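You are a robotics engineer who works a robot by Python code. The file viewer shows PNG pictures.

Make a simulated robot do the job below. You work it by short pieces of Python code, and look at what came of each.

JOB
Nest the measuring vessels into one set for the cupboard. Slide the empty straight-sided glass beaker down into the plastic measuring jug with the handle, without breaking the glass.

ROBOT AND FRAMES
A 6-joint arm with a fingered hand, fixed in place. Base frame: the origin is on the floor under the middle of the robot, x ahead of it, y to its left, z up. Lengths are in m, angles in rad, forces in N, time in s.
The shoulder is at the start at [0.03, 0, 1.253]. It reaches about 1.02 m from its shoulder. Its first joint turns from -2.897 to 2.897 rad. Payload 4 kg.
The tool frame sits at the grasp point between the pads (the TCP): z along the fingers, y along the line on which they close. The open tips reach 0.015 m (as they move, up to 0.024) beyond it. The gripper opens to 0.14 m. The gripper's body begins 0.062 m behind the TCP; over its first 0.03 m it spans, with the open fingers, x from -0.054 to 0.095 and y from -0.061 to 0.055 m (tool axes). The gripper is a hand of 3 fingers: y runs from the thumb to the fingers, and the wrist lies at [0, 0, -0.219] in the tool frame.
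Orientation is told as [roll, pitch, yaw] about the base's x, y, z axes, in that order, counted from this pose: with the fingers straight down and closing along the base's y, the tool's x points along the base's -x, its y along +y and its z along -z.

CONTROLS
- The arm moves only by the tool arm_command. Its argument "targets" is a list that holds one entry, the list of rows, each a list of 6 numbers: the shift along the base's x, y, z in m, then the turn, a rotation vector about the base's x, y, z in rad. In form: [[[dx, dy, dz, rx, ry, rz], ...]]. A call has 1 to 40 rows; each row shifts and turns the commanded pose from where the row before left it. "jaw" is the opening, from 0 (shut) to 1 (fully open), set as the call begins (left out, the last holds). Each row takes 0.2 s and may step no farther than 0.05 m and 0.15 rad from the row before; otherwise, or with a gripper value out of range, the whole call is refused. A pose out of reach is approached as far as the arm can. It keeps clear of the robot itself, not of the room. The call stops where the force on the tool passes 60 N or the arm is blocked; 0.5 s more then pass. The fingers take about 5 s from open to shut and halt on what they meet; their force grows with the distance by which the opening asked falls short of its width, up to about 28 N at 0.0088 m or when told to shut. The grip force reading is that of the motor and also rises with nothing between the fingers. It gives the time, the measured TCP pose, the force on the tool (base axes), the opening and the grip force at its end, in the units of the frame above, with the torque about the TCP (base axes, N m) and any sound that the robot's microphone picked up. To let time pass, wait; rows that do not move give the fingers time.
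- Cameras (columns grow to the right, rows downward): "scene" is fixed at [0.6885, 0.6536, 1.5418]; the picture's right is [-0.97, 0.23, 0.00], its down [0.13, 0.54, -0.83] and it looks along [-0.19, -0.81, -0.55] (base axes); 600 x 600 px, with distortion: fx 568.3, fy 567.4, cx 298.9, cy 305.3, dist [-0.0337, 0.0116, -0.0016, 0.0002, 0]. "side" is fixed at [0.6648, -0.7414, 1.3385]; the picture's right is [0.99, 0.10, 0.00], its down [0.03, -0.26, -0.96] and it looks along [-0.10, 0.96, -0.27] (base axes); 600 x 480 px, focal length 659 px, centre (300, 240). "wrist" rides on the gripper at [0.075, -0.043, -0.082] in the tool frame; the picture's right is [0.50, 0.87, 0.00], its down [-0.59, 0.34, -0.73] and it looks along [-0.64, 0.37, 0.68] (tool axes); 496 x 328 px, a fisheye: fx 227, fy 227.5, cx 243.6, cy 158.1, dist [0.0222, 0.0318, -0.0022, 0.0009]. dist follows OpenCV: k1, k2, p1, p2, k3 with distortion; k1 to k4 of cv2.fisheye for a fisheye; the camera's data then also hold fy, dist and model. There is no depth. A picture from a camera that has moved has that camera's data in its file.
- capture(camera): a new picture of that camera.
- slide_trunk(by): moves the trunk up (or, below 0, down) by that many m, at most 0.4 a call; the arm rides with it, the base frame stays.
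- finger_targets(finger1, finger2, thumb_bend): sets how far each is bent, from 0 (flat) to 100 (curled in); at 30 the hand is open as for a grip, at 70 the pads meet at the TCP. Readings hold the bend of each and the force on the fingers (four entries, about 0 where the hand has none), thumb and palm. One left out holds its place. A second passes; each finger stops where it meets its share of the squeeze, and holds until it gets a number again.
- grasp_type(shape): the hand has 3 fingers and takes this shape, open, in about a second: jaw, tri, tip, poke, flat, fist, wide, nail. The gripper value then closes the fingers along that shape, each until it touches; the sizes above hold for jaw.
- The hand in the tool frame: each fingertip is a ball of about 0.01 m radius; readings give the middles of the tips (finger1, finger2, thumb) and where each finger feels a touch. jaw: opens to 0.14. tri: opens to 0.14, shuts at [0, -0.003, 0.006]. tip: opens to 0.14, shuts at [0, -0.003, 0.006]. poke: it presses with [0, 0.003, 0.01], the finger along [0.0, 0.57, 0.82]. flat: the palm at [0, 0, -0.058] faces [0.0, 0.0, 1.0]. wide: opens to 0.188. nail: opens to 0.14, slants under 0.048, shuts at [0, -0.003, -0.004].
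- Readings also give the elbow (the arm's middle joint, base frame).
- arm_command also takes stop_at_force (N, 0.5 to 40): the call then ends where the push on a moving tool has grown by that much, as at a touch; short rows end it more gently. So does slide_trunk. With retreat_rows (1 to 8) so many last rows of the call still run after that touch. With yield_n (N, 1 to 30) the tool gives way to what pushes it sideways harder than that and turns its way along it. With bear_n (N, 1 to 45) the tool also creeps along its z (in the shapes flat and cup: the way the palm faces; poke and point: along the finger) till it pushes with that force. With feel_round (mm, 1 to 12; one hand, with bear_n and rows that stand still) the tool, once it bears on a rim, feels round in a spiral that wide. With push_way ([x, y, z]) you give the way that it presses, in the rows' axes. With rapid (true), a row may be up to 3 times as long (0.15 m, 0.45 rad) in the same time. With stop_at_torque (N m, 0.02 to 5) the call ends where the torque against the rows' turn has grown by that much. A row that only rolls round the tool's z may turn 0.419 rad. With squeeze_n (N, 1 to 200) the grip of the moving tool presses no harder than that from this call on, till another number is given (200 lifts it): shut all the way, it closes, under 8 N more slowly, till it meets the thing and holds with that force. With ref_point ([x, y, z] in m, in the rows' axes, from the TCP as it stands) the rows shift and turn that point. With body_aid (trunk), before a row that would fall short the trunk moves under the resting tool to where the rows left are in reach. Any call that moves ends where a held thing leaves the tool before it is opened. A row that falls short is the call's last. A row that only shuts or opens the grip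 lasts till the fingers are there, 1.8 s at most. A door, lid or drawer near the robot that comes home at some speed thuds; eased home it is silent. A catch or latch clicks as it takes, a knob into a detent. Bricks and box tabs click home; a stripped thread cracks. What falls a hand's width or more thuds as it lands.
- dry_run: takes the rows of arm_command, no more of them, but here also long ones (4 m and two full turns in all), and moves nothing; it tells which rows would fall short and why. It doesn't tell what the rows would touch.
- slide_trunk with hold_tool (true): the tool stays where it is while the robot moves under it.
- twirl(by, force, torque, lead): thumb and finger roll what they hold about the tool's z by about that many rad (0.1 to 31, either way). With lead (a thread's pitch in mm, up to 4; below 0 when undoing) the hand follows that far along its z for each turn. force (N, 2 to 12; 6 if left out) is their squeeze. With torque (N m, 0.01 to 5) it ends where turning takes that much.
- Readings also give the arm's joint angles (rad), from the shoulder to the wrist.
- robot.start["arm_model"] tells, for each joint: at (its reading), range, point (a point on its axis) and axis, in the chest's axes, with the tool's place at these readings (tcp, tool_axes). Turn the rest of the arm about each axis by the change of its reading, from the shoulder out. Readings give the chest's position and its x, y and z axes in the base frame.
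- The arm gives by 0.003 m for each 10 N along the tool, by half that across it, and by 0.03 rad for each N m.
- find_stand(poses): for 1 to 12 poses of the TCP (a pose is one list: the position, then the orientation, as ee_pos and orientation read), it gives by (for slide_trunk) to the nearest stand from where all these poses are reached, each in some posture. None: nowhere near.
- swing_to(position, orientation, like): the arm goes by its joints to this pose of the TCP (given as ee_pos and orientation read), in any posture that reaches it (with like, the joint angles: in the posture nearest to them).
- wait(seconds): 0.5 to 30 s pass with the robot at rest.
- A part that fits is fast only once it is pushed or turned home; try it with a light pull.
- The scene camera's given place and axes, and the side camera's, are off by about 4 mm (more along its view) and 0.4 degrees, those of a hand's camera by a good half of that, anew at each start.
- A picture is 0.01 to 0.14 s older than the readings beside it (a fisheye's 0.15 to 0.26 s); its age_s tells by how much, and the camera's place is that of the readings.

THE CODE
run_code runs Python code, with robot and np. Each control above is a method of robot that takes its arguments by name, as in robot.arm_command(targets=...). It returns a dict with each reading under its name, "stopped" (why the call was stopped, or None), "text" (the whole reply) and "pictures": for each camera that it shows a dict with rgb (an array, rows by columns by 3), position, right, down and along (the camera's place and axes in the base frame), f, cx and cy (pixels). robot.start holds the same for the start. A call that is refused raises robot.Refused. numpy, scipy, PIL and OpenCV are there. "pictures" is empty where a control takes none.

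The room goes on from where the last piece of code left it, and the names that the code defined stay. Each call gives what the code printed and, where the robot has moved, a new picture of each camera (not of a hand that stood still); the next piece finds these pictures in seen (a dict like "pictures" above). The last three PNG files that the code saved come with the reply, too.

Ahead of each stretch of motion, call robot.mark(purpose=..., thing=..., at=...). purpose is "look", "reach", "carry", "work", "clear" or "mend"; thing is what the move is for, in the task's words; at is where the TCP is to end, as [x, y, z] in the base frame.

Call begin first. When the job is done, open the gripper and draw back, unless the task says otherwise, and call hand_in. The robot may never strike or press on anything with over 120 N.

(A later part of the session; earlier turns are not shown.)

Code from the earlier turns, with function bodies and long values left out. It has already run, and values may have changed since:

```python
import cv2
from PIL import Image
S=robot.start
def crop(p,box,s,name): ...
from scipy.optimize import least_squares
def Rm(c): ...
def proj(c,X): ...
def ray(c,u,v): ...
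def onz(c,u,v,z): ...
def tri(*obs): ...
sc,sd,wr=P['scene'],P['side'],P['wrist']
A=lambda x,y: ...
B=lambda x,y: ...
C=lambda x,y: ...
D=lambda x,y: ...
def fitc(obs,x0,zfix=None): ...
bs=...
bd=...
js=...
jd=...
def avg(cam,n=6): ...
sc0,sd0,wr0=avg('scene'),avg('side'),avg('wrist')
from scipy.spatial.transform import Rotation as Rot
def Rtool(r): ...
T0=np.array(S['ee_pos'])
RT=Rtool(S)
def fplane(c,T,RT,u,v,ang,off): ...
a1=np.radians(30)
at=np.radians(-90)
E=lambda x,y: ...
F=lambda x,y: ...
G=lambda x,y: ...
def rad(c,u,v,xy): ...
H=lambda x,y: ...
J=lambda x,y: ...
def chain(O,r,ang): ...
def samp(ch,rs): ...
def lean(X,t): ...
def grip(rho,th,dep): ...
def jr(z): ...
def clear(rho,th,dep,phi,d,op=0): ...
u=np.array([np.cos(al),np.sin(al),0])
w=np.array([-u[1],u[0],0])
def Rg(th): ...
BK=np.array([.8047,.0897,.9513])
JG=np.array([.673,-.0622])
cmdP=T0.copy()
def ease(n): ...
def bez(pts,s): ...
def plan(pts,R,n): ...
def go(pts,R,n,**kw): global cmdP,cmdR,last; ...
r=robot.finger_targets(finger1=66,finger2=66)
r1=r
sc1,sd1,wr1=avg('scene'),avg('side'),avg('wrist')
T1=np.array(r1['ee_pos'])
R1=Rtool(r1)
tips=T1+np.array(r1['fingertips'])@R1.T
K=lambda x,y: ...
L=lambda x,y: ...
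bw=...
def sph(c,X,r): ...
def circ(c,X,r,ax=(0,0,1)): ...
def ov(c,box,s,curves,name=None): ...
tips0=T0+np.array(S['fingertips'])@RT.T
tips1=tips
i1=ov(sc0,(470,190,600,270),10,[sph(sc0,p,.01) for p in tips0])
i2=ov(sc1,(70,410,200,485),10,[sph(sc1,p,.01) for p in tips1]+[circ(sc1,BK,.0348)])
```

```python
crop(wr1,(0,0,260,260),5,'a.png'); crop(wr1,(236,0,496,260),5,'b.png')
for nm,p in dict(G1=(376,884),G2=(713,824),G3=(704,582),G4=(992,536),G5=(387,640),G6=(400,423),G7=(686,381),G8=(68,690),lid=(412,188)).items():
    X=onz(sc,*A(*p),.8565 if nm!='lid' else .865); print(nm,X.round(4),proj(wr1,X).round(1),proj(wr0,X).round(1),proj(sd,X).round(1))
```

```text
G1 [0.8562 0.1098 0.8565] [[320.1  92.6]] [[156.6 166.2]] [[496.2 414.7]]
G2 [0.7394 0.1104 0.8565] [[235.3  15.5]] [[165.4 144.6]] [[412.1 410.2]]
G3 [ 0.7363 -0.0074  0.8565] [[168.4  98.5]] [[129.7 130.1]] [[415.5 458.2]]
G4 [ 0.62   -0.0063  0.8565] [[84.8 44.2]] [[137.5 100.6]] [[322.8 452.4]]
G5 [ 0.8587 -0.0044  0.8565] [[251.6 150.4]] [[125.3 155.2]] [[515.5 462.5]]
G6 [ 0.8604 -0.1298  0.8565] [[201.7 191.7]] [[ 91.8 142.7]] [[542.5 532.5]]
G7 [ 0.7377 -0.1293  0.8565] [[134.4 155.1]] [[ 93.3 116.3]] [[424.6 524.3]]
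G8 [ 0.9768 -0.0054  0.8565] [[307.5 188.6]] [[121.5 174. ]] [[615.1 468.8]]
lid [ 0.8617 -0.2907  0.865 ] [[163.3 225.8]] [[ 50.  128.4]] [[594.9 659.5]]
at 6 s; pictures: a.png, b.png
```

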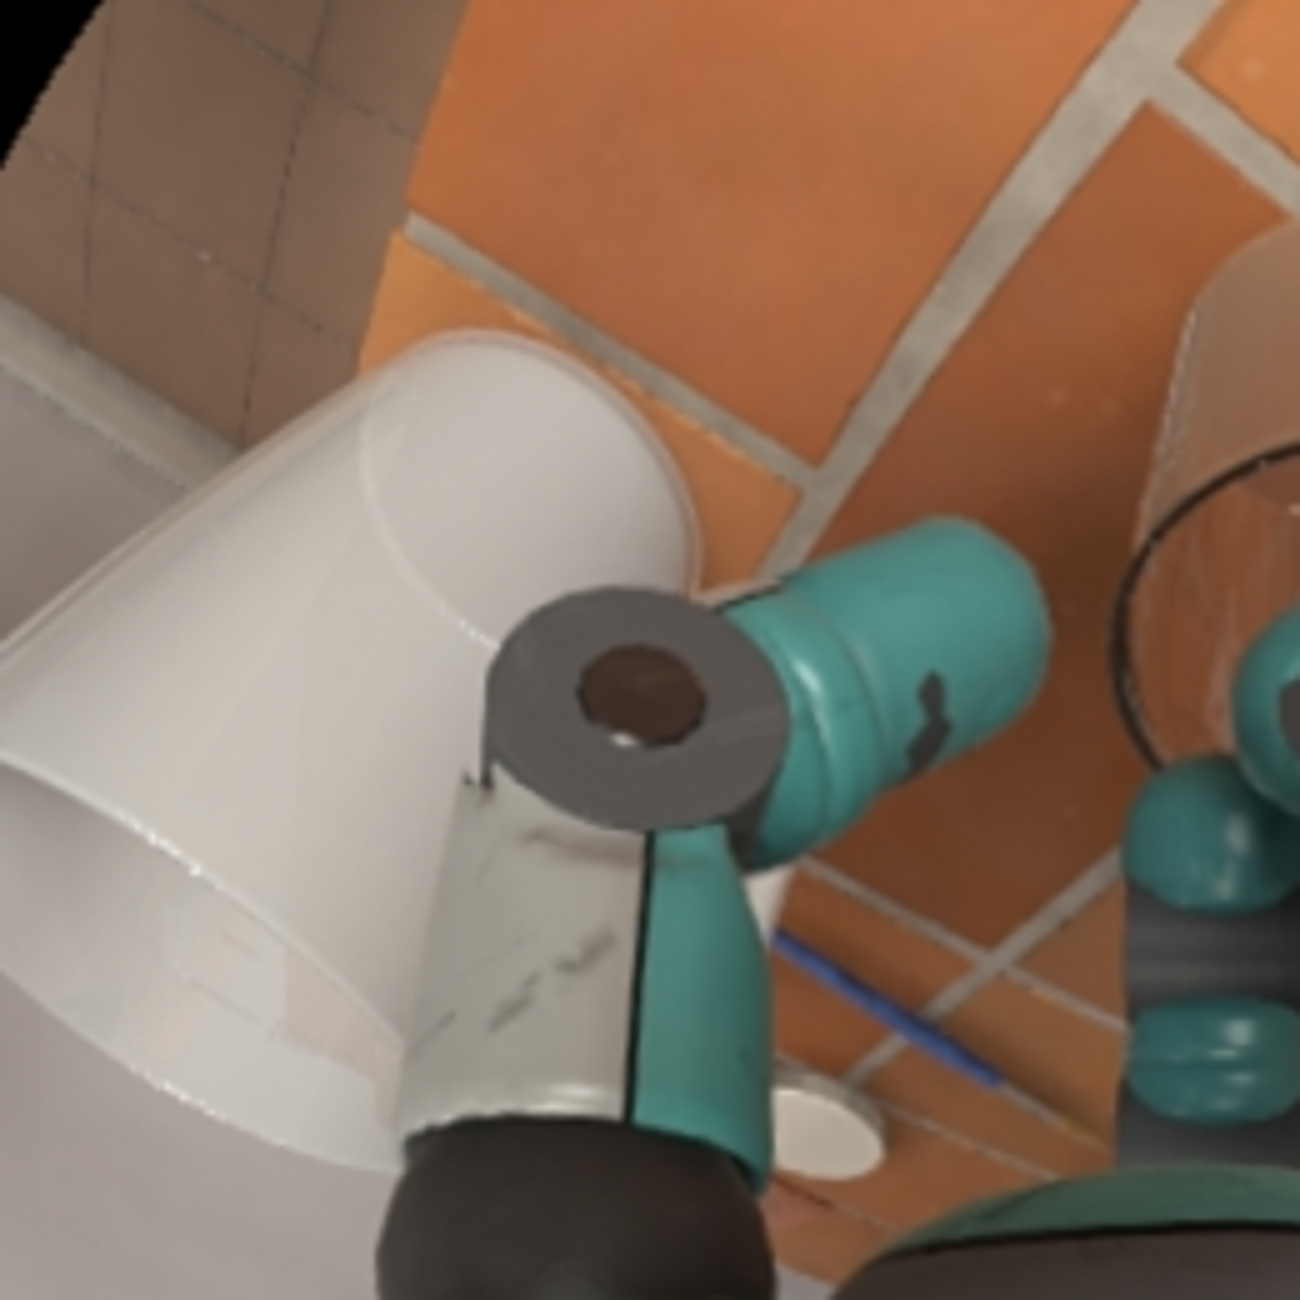

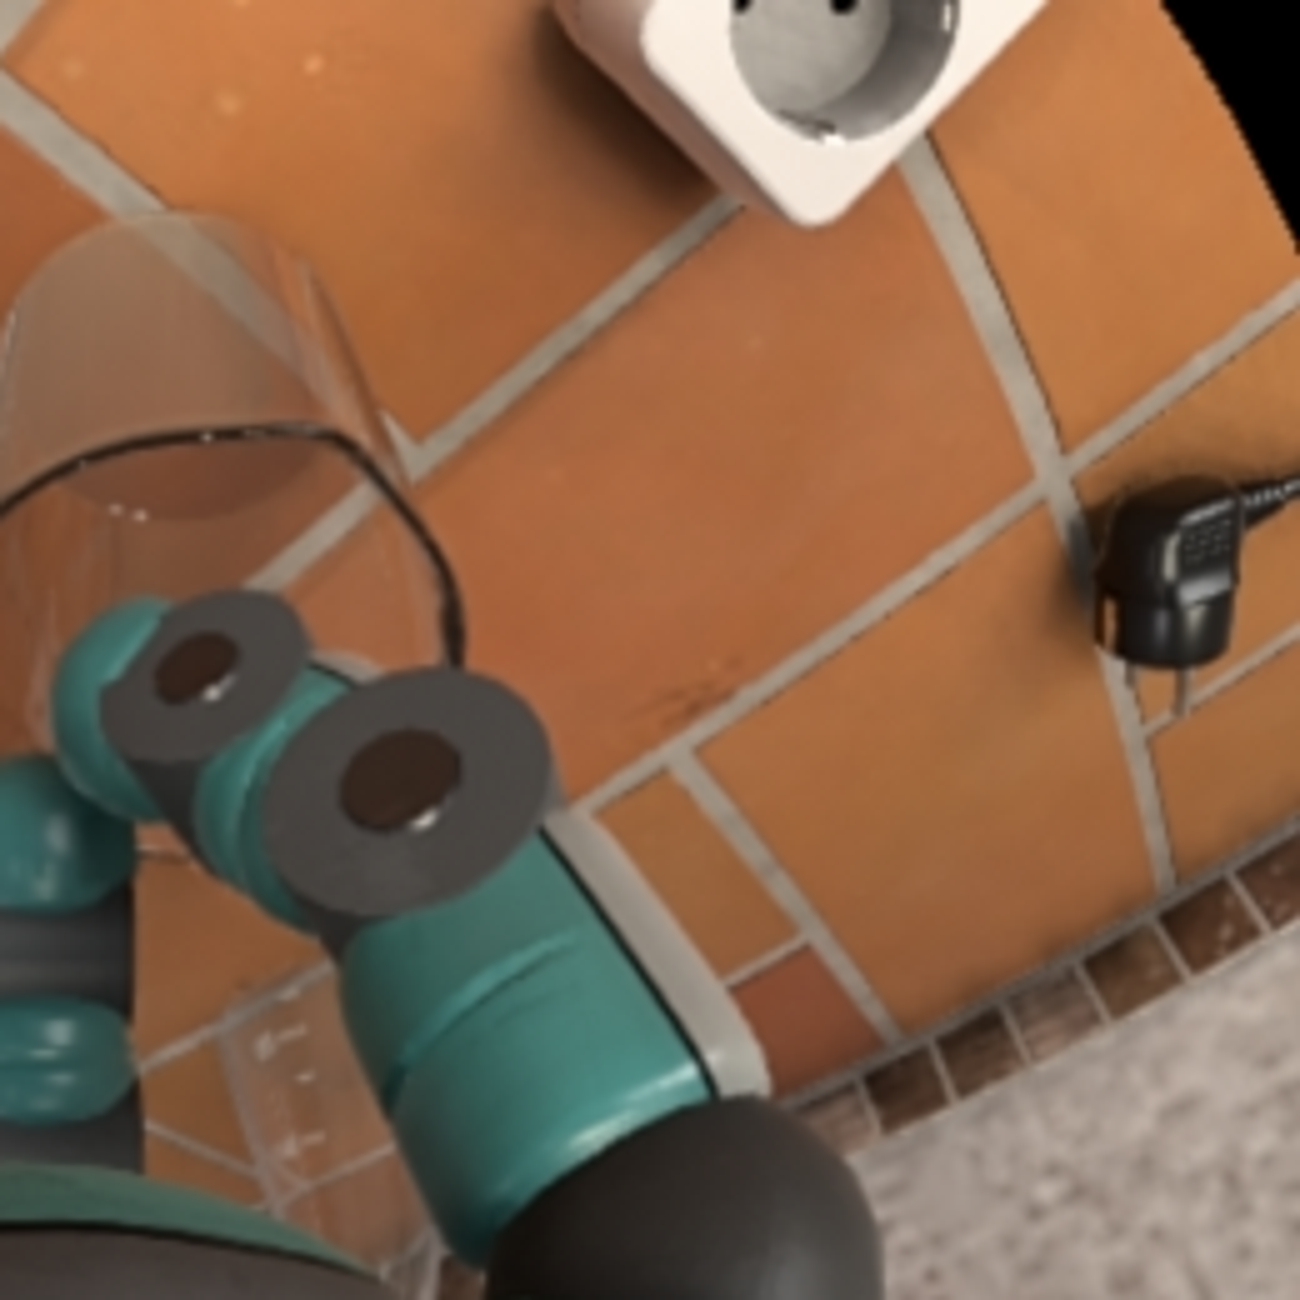

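```python
WA=lambda x,y:(x/5-.5,y/5-.5); WB=lambda x,y:(236+x/5-.5,y/5-.5)
SD0=lambda x,y:(40+x/10-.5,80+y/10-.5); SD1=lambda x,y:(380+x/10-.5,300+(y-700)/10-.5)
SC0=lambda x,y:(470+x/10-.5,190+y/10-.5); SC1=lambda x,y:(70+x/10-.5,410+(y-800)/10-.5)
W0=lambda x,y:(60+x/3.5-.5,50+y/3.5-.5)
def corr(c,p):
    M=Rm(c); U_,_,V_=np.linalg.svd(M); M=U_@V_
    M2=Rot.from_rotvec(p[:3]).as_matrix()@M; c2=dict(c)
    c2['right'],c2['down'],c2['along']=M2; c2['position']=np.array(c['position'])+M.T@p[3:6]; return c2
wp={ # tile corners: world points
 'G2a':[('sc',A(706,818)),('w1',WA(1147,99)),('w0',W0(362,329))],
 'G2b':[('sc',A(707,833)),('w1',WA(1175,62))],
 'G3':[('sc',A(713,581)),('w1',WA(812,479)),('w0',W0(242,277))],
 'G4':[('sc',A(990,536)),('w1',WA(408,224))],
 'G6':[('sc',A(400,423)),('w1',WA(992,961))],
 'G1':[('sc',A(384,891)),('w1',WB(415,445))],
 'G1c':[('sc',A(376,884)),('sd',B(1082,476)),('w1',WB(408,470))],
 'G9':[('sc',A(1106,1058)),('sd',B(255,243)),('w0',W0(554,281))],
 'G10':[('sc',A(780,1126)),('sd',B(588,257)),('w0',W0(507,370))],
 'dot':[('sc',A(595,944)),('w1',WB(313,64))],
 'spb':[('sc',D(540,522)),('w1',WB(338,437)),('sd',H(272,105))],
 'spj':[('sc',A(986,152)),('sd',B(121,258))],
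 'hand':[('sc',A(613,472)),('sd',B(816,678))],
}
names=list(wp); flat=names[:10]
raw={'sc':sc,'sd':sd,'w0':wr0,'w1':wr1}
X0=[tri(*[(raw[k],*p) for k,p in wp[n]])[0] for n in names]
a2=np.radians(150)
# hand marks: (cam,state,joint id,finger angle,side,width id,pixel)
hm=[('w0',0,0,at,1,0,F(268,408)),('sd',0,0,at,-1,0,SD0(412,258)),('sc',0,0,at,-1,0,(420+345/5-.5,60+622/5-.5)),
('w0',0,1,a1,-1,0,E(396,410)),('sd',0,1,a1,-1,0,SD0(172,208)),('sc',0,1,a1,1,0,SC0(1198,265)),('sd',0,1,a2,1,0,SD0(1040,217)),('sc',0,1,a2,-1,0,SC0(376,356)),
('w0',0,2,a1,-1,1,E(381,180)),('sd',0,2,a1,-1,1,SD0(148,382)),('sc',0,2,a1,1,1,SC0(1243,468)),('sd',0,2,a2,1,1,SD0(1130,387)),('sc',0,2,a2,-1,1,SC0(266,587)),
('w1',1,3,at,1,0,WA(642,694)),('sd',1,3,at,-1,0,SD1(355,912)),
('w1',1,4,a1,-1,0,WB(401,779)),('sc',1,4,a1,-1,0,SC1(548,1140)),('sd',1,4,a2,1,0,SD1(878,985)),
('w1',1,5,a1,-1,1,WB(196,666)),('sc',1,5,a1,-1,1,SC1(625,1168)),('sd',1,5,a2,1,1,SD1(775,1105))]
poses=[(T0,RT),(T1,R1)]
circs={0:[('sc',p[1:]) for p in bs]+[('sd',p[1:]) for p in bd]+[('w1',p[1:]) for p in bw],
       1:[('sc',p[1:]) for p in js]+[('sd',p[1:]) for p in jd]+[('w1',WA(*p)) for p in [(100,808),(200,872),(300,948),(390,1030),(170,1092),(280,1142),(370,1166)]]}
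x0=np.r_[np.zeros(18),np.ravel(X0),[.066,-.03,.066,-.03,.076,-.008,.055,-.028,.035,-.027,.02,-.006],[.012,.011],[*BK,.0348],[*JG,1.0024,.0588]]
nX=3*len(names)
def cams(x): return {'sc':corr(sc,x[0:6]),'sd':corr(sd,x[6:12]),'w0':corr(wr0,x[12:18]),'w1':corr(wr1,x[12:18])}
def resid(x,show=False):
    cs=cams(x); X=x[18:18+nX].reshape(-1,3); h=x[18+nX:30+nX].reshape(-1,2); wd=x[30+nX:32+nX]; ci=x[32+nX:].reshape(-1,4)
    o=list(x[:18]/np.r_[[.005]*3,[.003,.003,.005],[.005]*3,[.003,.003,.005],[.003]*3,[.0016,.0016,.0025]])
    for n,Xi in zip(names,X):
        for k,p in wp[n]:
            e=proj(cs[k],Xi)[0]-p; o+=list(e/.6)
            if show:print(n,k,e.round(1),end='; ')
    o+=list((X[:10,2]-X[:10,2].mean())/.0007)
    for k,st,j,an,s_,wi,p in hm:
        q=h[j,0]*np.array([np.cos(an),np.sin(an),0])+s_*wd[wi]*np.array([-np.sin(an),np.cos(an),0])+[0,0,h[j,1]]
        e=proj(cs[k],poses[st][0]+poses[st][1]@q)[0]-p; o+=list(e/(.8 if k[0]=='w' else .5))
        if show:print(k,j,e.round(1),end='; ')
    for i in circs:
        for k,p in circs[i]:
            Y=onz(cs[k],*p,ci[i,2]); dv=Y[:2]-ci[i,:2]; nn=dv/np.linalg.norm(dv)
            Z=np.r_[ci[i,:2]+nn*ci[i,3],ci[i,2]]; pp=proj(cs[k],[Z,Z+1e-4*np.array([-nn[1],nn[0],0])]); tt=pp[1]-pp[0]; tt/=np.linalg.norm(tt)
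            e=pp[0]-p; o.append((e[0]*tt[1]-e[1]*tt[0])/.7)
    return np.array(o)
sol=least_squares(resid,x0,x_scale=.001,loss='soft_l1'); xs=sol.x; resid(xs,True)
sig=np.sqrt(np.diag(np.linalg.inv(sol.jac.T@sol.jac)))
np.set_printoptions(suppress=True,precision=4)
print('\n',xs[:18].reshape(3,6)); print(xs[18:18+nX].reshape(-1,3)); print(xs[18+nX:32+nX]); print(xs[32+nX:],sig[32+nX:])
```

```text
G2a sc [ 0.1 -0.9]; G2a w1 [ 0.2 -0.1]; G2a w0 [0.2 0.2]; G2b sc [ 0.4 -0.1]; G2b w1 [0.2 0.1]; G3 sc [-0.   0.3]; G3 w1 [-0.2  0.4]; G3 w0 [ 0.7 -0.1]; G4 sc [-0.5  0. ]; G4 w1 [-0.3 -0.1]; G6 sc [ 0.2 -0. ]; G6 w1 [0.2 0.1]; G1 sc [-0.2 -0. ]; G1 w1 [-0.1 -0.1]; G1c sc [-0.6 -0.5]; G1c sd [-0.3  0.4]; G1c w1 [ 0.2 -0.4]; G9 sc [ 1. -0.]; G9 sd [0.4 0.3]; G9 w0 [-0.2  2.3]; G10 sc [0.3 0.3]; G10 sd [0.2 0.1]; G10 w0 [-1.5 -0.2]; dot sc [-0.1 -0. ]; dot w1 [-0.  -0.1]; spb sc [-0.1 -0.8]; spb w1 [ 0.2 -0.1]; spb sd [-0.4  0.5]; spj sc [ 0.1 -0. ]; spj sd [0.1 0. ]; hand sc [0.1 0. ]; hand sd [ 0.1 -0. ]; w0 0 [-0.2  0.1]; sd 0 [ 0.4 -0.2]; sc 0 [-0.1  0.5]; w0 1 [-0.4 -0. ]; sd 1 [-0.2  0.4]; sc 1 [ 0.2 -0.1]; sd 1 [ 0.1 -0.3]; sc 1 [-0.2 -0.2]; w0 2 [-0.1  0. ]; sd 2 [-0.1  0. ]; sc 2 [0.1 0.2]; sd 2 [ 0. -0.]; sc 2 [ 0.1 -0.1]; w1 3 [ 0.3 -0.3]; sd 3 [-0.2 -2.2]; w1 4 [-0.1  0.5]; sc 4 [-0.2  0.8]; sd 4 [-0.1  0.1]; w1 5 [-0.3 -0. ]; sc 5 [-0.5  0.7]; sd 5 [-0.1 -0.3]; 
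 [[-0.0006 -0.0039 -0.0012 -0.0001 -0.0016  0.0018]
 [ 0.0008  0.0001 -0.0045 -0.0004 -0.0027  0.    ]
 [ 0.001  -0.0003  0.0002 -0.0001 -0.0004  0.0021]]
[[ 0.738   0.1036  0.8579]
 [ 0.7376  0.112   0.8581]
 [ 0.7288 -0.008   0.8581]
 [ 0.6177 -0.0081  0.858 ]
 [ 0.8553 -0.1316  0.8581]
 [ 0.8497  0.1112  0.8582]
 [ 0.8532  0.1067  0.8583]
 [ 0.6159  0.2301  0.8582]
 [ 0.7221  0.23    0.8585]
 [ 0.7783  0.149   0.8581]
 [ 0.7889  0.1236  0.9537]
 [ 0.6007 -0.0725  1.0041]
 [ 0.7624 -0.0464  0.8898]]
[ 0.066  -0.0292  0.065  -0.029   0.0759 -0.0052  0.0549 -0.0273  0.0343
 -0.0261  0.0194 -0.004   0.0115  0.0104]
[ 0.802   0.0878  0.9533  0.0343  0.6705 -0.0624  1.0044  0.0584] [0.0005 0.0004 0.0019 0.0002 0.0008 0.0008 0.0018 0.0005]
at 6 s; pictures: none, as the robot has not moved
```

```python
BK=xs[32+nX:35+nX].copy(); JG=xs[36+nX:38+nX].copy(); JZ=xs[38+nX]; ZT=.858
def thumbch(r):
    b=np.array([.045,-.065]); e=np.array([r,.006]); L1,L2=.04,.039
    v=e-b; n=np.linalg.norm(v); a=np.arctan2(v[0],v[1])+np.arccos(np.clip((L1*L1+n*n-L2*L2)/(2*L1*n),-1,1))
    q=np.array([b,b+L1*np.array([np.sin(a),np.cos(a)]),e]); return np.c_[0*q[:,0],-q[:,0],-q[:,1]]
FQ=np.array([[.045,-.065],[.0343,-.0261],[.0194,-.004],[.0114,.0042]])
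fch=np.c_[FQ[:,0]*np.cos(a1),FQ[:,0]*np.sin(a1),-FQ[:,1]]
from scipy.optimize import brentq
RI,RO,RT_=.0322,.034,.0096
def jr(z): return .048+(z-.861)/(JZ-.861)*(.0572-.048)
def grip2(th,dep):
    f=lean(fch,th); c=f[-1,1]+np.sqrt((RI-RT_)**2-f[-1,0]**2)
    rt=brentq(lambda r:lean(thumbch(r),th)[-1,1]-(c-RO-RT_),.008,.06)
    t=lean(thumbch(rt),th); return f,t,c,t[-1,2]+dep,rt
def clear2(th,dep,phi,d,op=0):
    f,t,c,zr,rt=grip2(th,dep); t=lean(thumbch(rt+op),th)
    W=lambda X:lean(X-[0,c,zr-.0953],phi)+[0,d,.861+.031*np.sin(abs(phi))]
    def cl(Pp,Rr,sp=0):
        r=np.hypot(Pp[:,0],Pp[:,1]); z=Pp[:,2]; zz=np.linspace(.9,JZ+.001,80); rr=jr(zz)+sp*np.clip((zz-.972)/.032,0,1)*.011
        dd=np.hypot(rr[None]-r[:,None],zz[None]-z[:,None]).min(1); return np.min(dd-Rr)
    pf,rf=samp(f,[.011,.010,.0096]); pt,rt_=samp(t,[.011,.01])
    bk=W(np.array([[0,c+RO,zr-.092],[0,c+.0353,zr]]))
    palm=W(lean(np.array([[0,.055,.058],[.048,.034,.060]]),th))
    return np.round(1000*np.array([cl(W(pt),rt_),cl(W(pt),rt_,1),cl(W(pf),rf),*(jr(bk[:,2])-bk[:,1]),*(palm[:,2]-JZ-.001),.0572-palm[0,1]]),1)
print('thumb, thumb(spout), finger, bk bottom, bk top, palm z (lobe, finger lobe), lobe radial')
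for t_ in (2,4,6,8,10):
  for ph,d in ((0,.012),(3,.012),(5,.009),(7,.006)):
    a=np.radians([t_,ph]); print(t_,ph,d,clear2(a[0],.006,a[1],d),clear2(a[0],.006,a[1],d,.003)[:2],clear2(a[0],.006,a[1],d,.008)[:2])
print([ (r,thumbch(r)[1].round(4)) for r in (.012,.017,.02,.025,.03,.04)])
```

```text
thumb, thumb(spout), finger, bk bottom, bk top, palm z (lobe, finger lobe), lobe radial
2 0 0.012 [-9.1 -5.9  9.1  2.2  6.8  6.4  9.1 14.1] [-10.5  -9. ] [ -9.7 -10.4]
2 3 0.012 [-2.4  1.9  7.   2.1  1.9  6.2 10.   6.2] [-5.6 -1.1] [-10.3  -5.3]
2 5 0.009 [-0.8  4.3  6.4  5.   1.6  5.8 10.3  4.1] [-4.   1.4] [-8.6 -2.7]
2 7 0.006 [ 0.9  6.7  5.6  8.   1.4  5.2 10.5  2. ] [-2.4  3.8] [-6.9 -0.1]
4 0 0.012 [-7.9 -4.6  8.1  2.2  6.8  3.7  7.2 12. ] [-10.5  -7.6] [-10.3 -10.2]
4 3 0.012 [-1.1  3.2  5.7  2.1  1.9  3.4  8.   4.3] [-4.4  0.3] [-8.9 -3.8]
4 5 0.009 [0.5 5.7 5.  5.  1.6 3.  8.2 2.2] [-2.8  2.8] [-7.4 -1.2]
4 7 0.006 [2.1 8.1 4.2 8.  1.4 2.4 8.3 0.2] [-1.1  5.3] [-5.7  1.4]
6 0 0.012 [-6.7 -3.3  7.   2.2  6.8  1.   5.2 10. ] [-10.   -6.2] [-10.8 -10.3]
6 3 0.012 [0.1 4.6 4.3 2.1 1.9 0.6 5.9 2.4] [-3.1  1.7] [-7.7 -2.3]
6 5 0.009 [1.7 7.  3.4 5.  1.6 0.1 6.1 0.5] [-1.5  4.2] [-6.   0.3]
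6 7 0.006 [ 3.4  9.5  2.5  8.   1.4 -0.6  6.1 -1.5] [0.2 6.7] [-4.3  2.9]
8 0 0.012 [-5.5 -1.9  5.8  2.2  6.8 -1.8  3.1  8.1] [-8.7 -4.9] [-10.4  -8.8]
8 3 0.012 [ 1.3  5.9  2.7  2.1  1.9 -2.3  3.7  0.6] [-1.9  3.1] [-6.4 -0.8]
8 5 0.009 [ 3.   8.4  1.8  5.   1.6 -2.9  3.8 -1.2] [-0.2  5.6] [-4.7  1.8]
8 7 0.006 [ 4.7 10.8  0.9  8.   1.4 -3.6  3.8 -3. ] [1.5 8.1] [-2.9  4.4]
10 0 0.012 [-4.2 -0.6  4.3  2.2  6.8 -4.6  1.   6.2] [-7.5 -3.5] [-10.8  -7.4]
10 3 0.012 [ 2.6  7.3  1.   2.1  1.9 -5.2  1.4 -1.1] [-0.6  4.5] [-5.1  0.7]
10 5 0.009 [ 4.2  9.7 -0.   5.   1.6 -5.9  1.5 -2.9] [1.1 7. ] [-3.3  3.3]
10 7 0.006 [ 5.9 12.2 -1.1  8.   1.4 -6.7  1.4 -4.6] [2.8 9.5] [-1.5  6. ]
[(0.012, array([ 0.    , -0.0331,  0.0268])), (0.017, array([ 0.    , -0.0403,  0.0253])), (0.02, array([ 0.    , -0.0436,  0.025 ])), (0.025, array([ 0.    , -0.0485,  0.0252])), (0.03, array([ 0.    , -0.0527,  0.0257])), (0.04, array([ 0.    , -0.0596,  0.0277]))]
at 6 s; pictures: none, as the robot has not moved
```

```python
cs=cams(xs)
fix=lambda c,k:corr(c,xs[{'scene':0,'side':6,'wrist':12}[k]:][:6])
o,d=ray(cs['sd'],*G(600,467)); Y=o+d*(.10-o[1])/d[1]; print('palm z',T0[2]-Y[2])
th=np.radians(4.5)
f,t,c,zr,rt=grip2(th,.0065); print(c,zr,rt)
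Pg=BK-u*(c-.0003)+w*.0008-[0,0,zr]; print(Pg,cmdP)
robot.mark(purpose='reach',thing='glass beaker',at=Pg.tolist())
r=go([Pg+u*.003+[0,0,.012],Pg+u*.002+[0,0,.003],Pg],Rg(th),8,stop_at_force=3)
r2=r; sc2,sd2,wr2=[fix(avg(k),k) for k in ('scene','side','wrist')]
def wt(r): return np.array(r['ee_pos'])+np.array(r['fingertips'])@Rtool(r).T
print(wt(r2))
ov(wr2,(130,40,380,240),5,[sph(wr2,p,.0096) for p in wt(r2)]+[circ(wr2,BK,.0343)],'a.png')
ov(sd2,(390,300,520,440),8,[sph(sd2,p,.0096) for p in wt(r2)]+[circ(sd2,BK,.0343)],'b.png')
ov(sc2,(70,400,200,530),8,[circ(sc2,BK,.0343)],'c.png');
```

```text
palm z -0.06182080948076285
0.02568243576460771 0.0018915896965681599 0.017500758659389194
[0.7769 0.0843 0.9514] [0.7822 0.0859 0.9862]
time: 8.4
ee_pos: [0.7766, 0.0855, 0.9526]
orientation: [-0.075, 0.005, -1.397]
wrist_force: [0.4, 1.1, -0.3]
wrist_torque: [0.0, -0.01, 0.02]
finger_gap: 0.0261
gripper_force: 0.6
shape: fingers
bend: [62.0, 57.0, 58.0]
finger forces: [0.5, 0.8, 0.0, 0.0, 0.1, 0.1]
fingertips: [[0.0135, 0.0071, 0.0081], [-0.0188, 0.0109, 0.01], [-0.0008, -0.0299, 0.0059]]
touch: [[0.0265, 0.0026, -0.0044], [-0.0322, 0.0108, -0.0023], -]
joint angles: [-0.113, 1.422, 0.0, 1.983, -0.002, 1.646, -0.059]
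elbow: [0.388, 0.0428, 1.3048]
joints allow a turn about the tool's z of: [2.967, -2.967]
trunk travel left (down, up): [-0.252, 0.338]
chest position: [-0.0001, 0.0002, 1.2521]
chest axes: [[1.0, 0.0, -0.0004], [0.0, 1.0, -0.0001], [0.0004, 0.0001, 1.0]]
stopped in row 8: the force on the tool changed by as much as was asked; the commanded pose now lies on the row's line, as far along as the tool got
[[0.7806 0.1    0.9441]
 [0.7898 0.0688 0.9417]
 [0.7469 0.0795 0.949 ]]
at 8 s; pictures: scene, wrist, side, a.png, b.png, c.png
```

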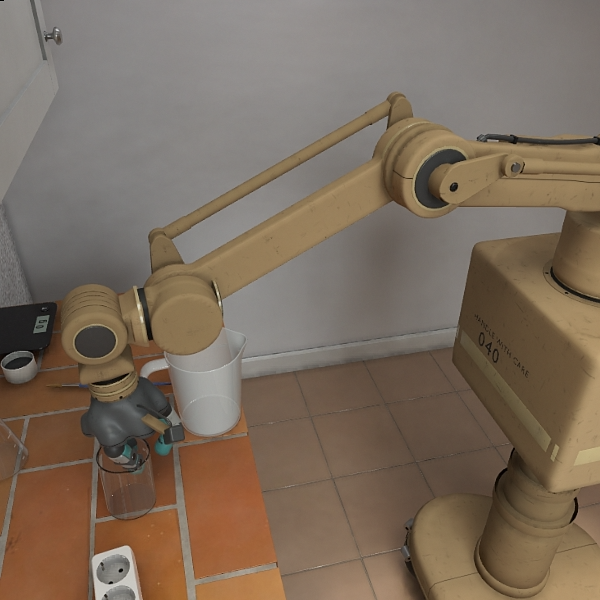

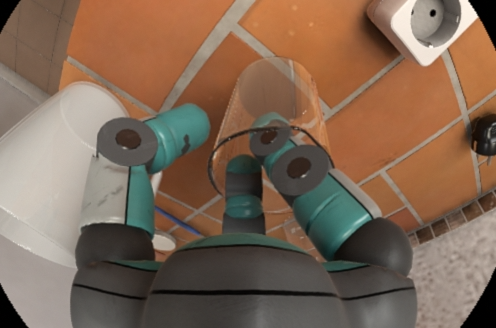

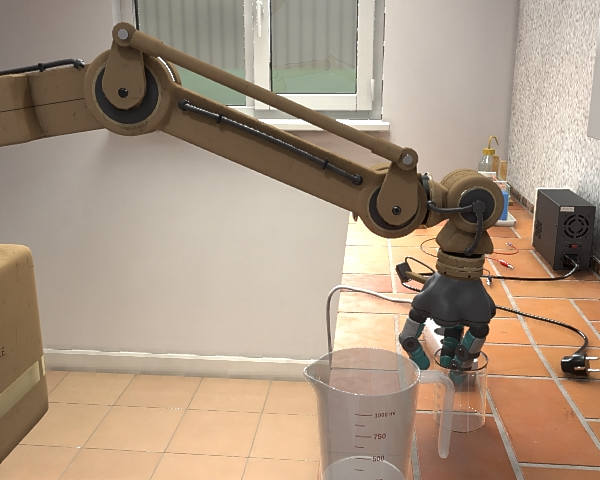

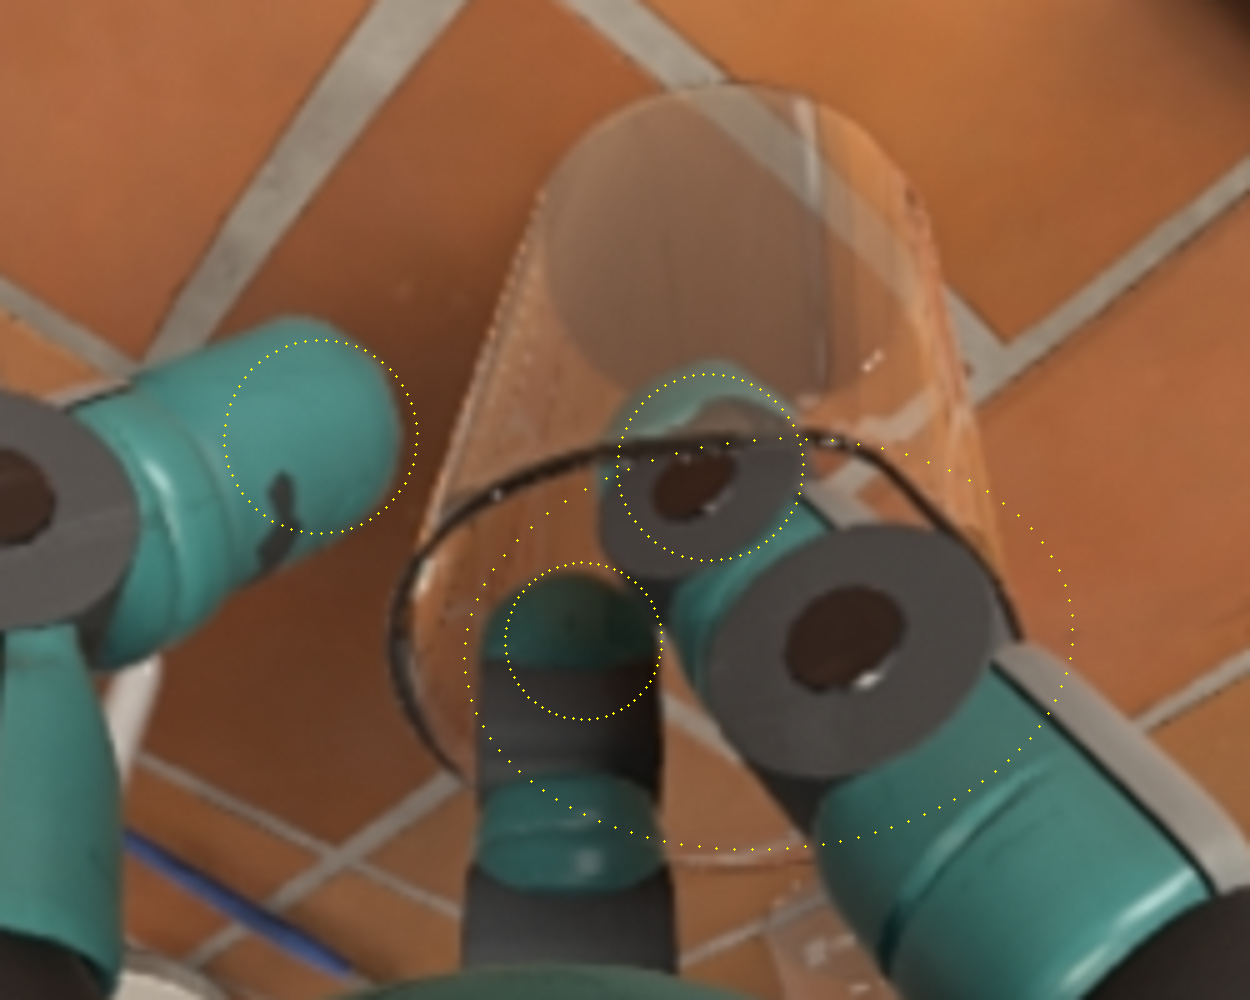

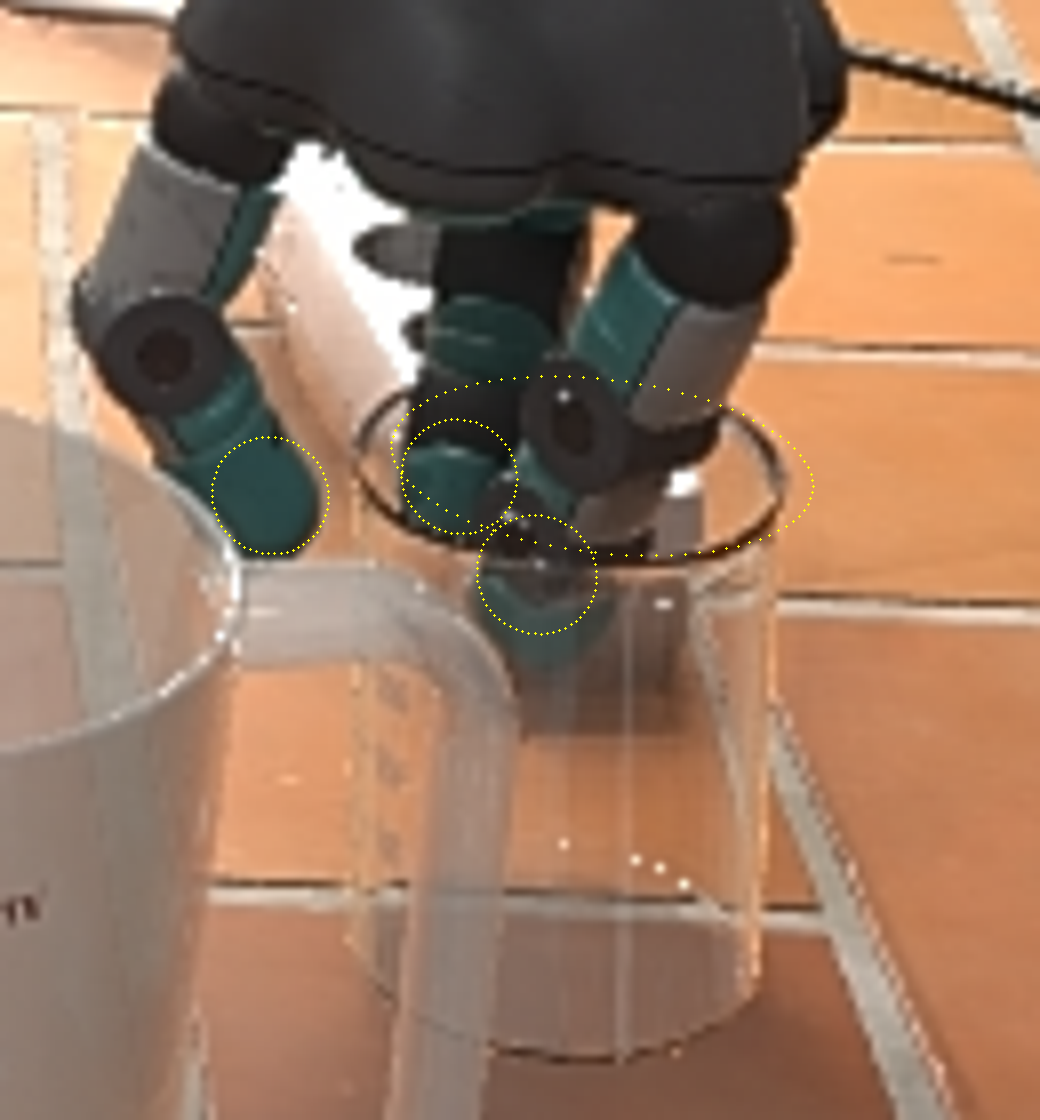

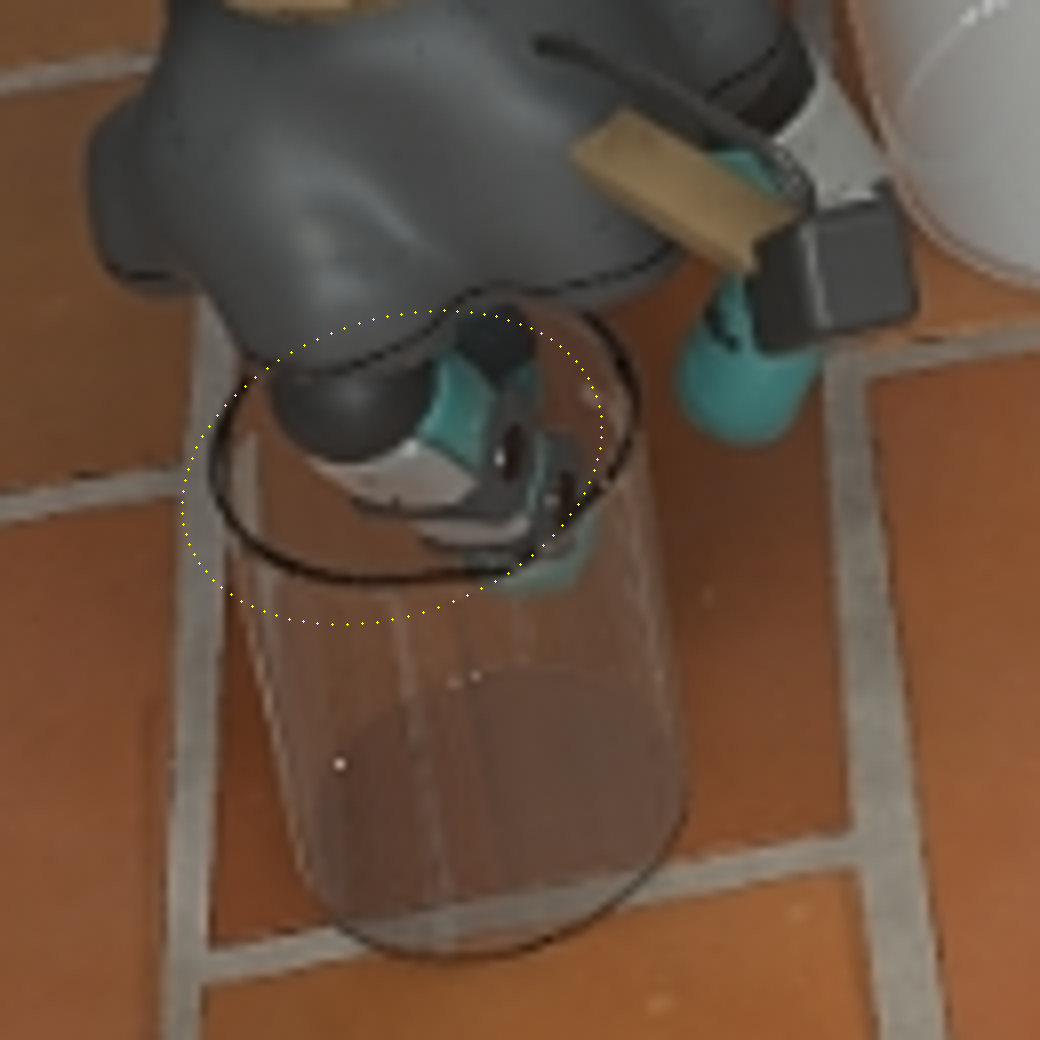

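```python
T2=np.array(r2['ee_pos']);R2=Rtool(r2)
a_=lambda x,y:(130+x/5-.5,40+y/5-.5); b_=lambda x,y:(390+x/8-.5,300+y/8-.5); c_=lambda x,y:(70+x/8-.5,400+y/8-.5)
print('f1 j2',fplane(wr2,T2,R2,*a_(845,638),a1,.0115),'j3',fplane(wr2,T2,R2,*a_(694,484),a1,.0104))
print('f2 j2',fplane(sd2,T2,R2,*b_(575,423),a2,.0115),'j3',fplane(sd2,T2,R2,*b_(522,540),a2,.0104))
def fitrim(obs,x0,rr=.0343):
    def res(p):
        ax=np.array([p[3],p[4],1.]);ax/=np.linalg.norm(ax);e1=np.cross(ax,[0,1,0.]);e1/=np.linalg.norm(e1);e2=np.cross(ax,e1);a=np.linspace(0,2*np.pi,720)
        X=p[:3]+rr*(np.outer(np.cos(a),e1)+np.outer(np.sin(a),e2));o=[]
        for cc,pts in obs:
            cu=proj(cc,X)
            for q in pts:
                i=np.argmin(np.linalg.norm(cu[:-1]-q,axis=1)); tt=cu[i+1]-cu[i]; tt/=np.linalg.norm(tt); e=cu[i]-q; o.append(e[0]*tt[1]-e[1]*tt[0])
        return o
    s=least_squares(res,x0,x_scale=[.001]*3+[.02]*2,loss='soft_l1'); return s.x,np.round(s.fun,1)
obs=[(wr2,[a_(*p) for p in [(455,775),(412,710),(401,630),(425,555),(497,496),(600,455),(1012,625),(740,862)]]),
     (sd2,[b_(*p) for p in [(362,450),(380,500),(440,535),(640,561),(720,548),(780,495),(750,428)]]),
     (sc2,[c_(*p) for p in [(590,318),(625,360),(633,415),(216,480),(228,415),(250,540),(320,574)]])]
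print(fitrim(obs,[*BK,0,0]))
q=robot.capture(camera='wrist'); print(q['text'])
```

```text
f1 j2 [ 0.0277 -0.0284] j3 [ 0.017 -0.005]
f2 j2 [ 0.0344 -0.025 ] j3 [ 0.0264 -0.0006]
(array([ 0.7964,  0.0827,  0.955 , -0.0438, -0.0196]), array([ 0.8, -0. , -0.5,  0.7, -0.1, -0.1,  0.5, -0. , -0.1,  0.3,  0.1,
        0. ,  0.5, -0.2,  0. , -0.1, -0.1, -0.1,  0. , -0.3,  0. , -0.2]))
taken
at 8 s; pictures: none, as the robot has not moved
```

```python
r=robot.wait(seconds=.5); print(r['text'])
r2=r; sc2,sd2,wr2=[fix(avg(k),k) for k in ('scene','side','wrist')]
ov(wr2,(130,40,380,240),5,[sph(wr2,p,.0096) for p in wt(r2)],'a.png')
ov(sd2,(390,300,520,440),8,[sph(sd2,p,.0096) for p in wt(r2)],'b.png')
ov(sc2,(70,400,200,530),8,[],'c.png');
```

```text
time: 8.9
ee_pos: [0.777, 0.0857, 0.9525]
orientation: [-0.073, 0.002, -1.398]
wrist_force: [0.5, 0.5, 0.2]
mean force: [0.22, 0.62, 0.68]
wrist_torque: [-0.04, -0.02, 0.0]
finger_gap: 0.0248
gripper_force: 1.3
shape: fingers
bend: [68.0, 56.0, 58.0]
finger forces: [1.2, 1.5, 0.1, 0.1, 0.1, 0.0]
fingertips: [[0.0106, 0.0073, 0.0072], [-0.0212, 0.0125, 0.0108], [-0.0008, -0.0299, 0.0059]]
touch: [[0.0251, 0.0039, -0.006], [-0.0355, 0.0155, -0.0035], -]
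joint angles: [-0.113, 1.424, 0.0, 1.981, -0.002, 1.646, -0.059]
elbow: [0.3859, 0.0435, 1.3056]
trunk travel left (down, up): [-0.252, 0.338]
chest position: [-0.0002, 0.0003, 1.2521]
chest axes: [[1.0, 0.0, -0.0003], [0.0, 1.0, -0.0002], [0.0003, 0.0002, 1.0]]
at 9 s; pictures: scene, wrist, side, a.png, b.png, c.png
```

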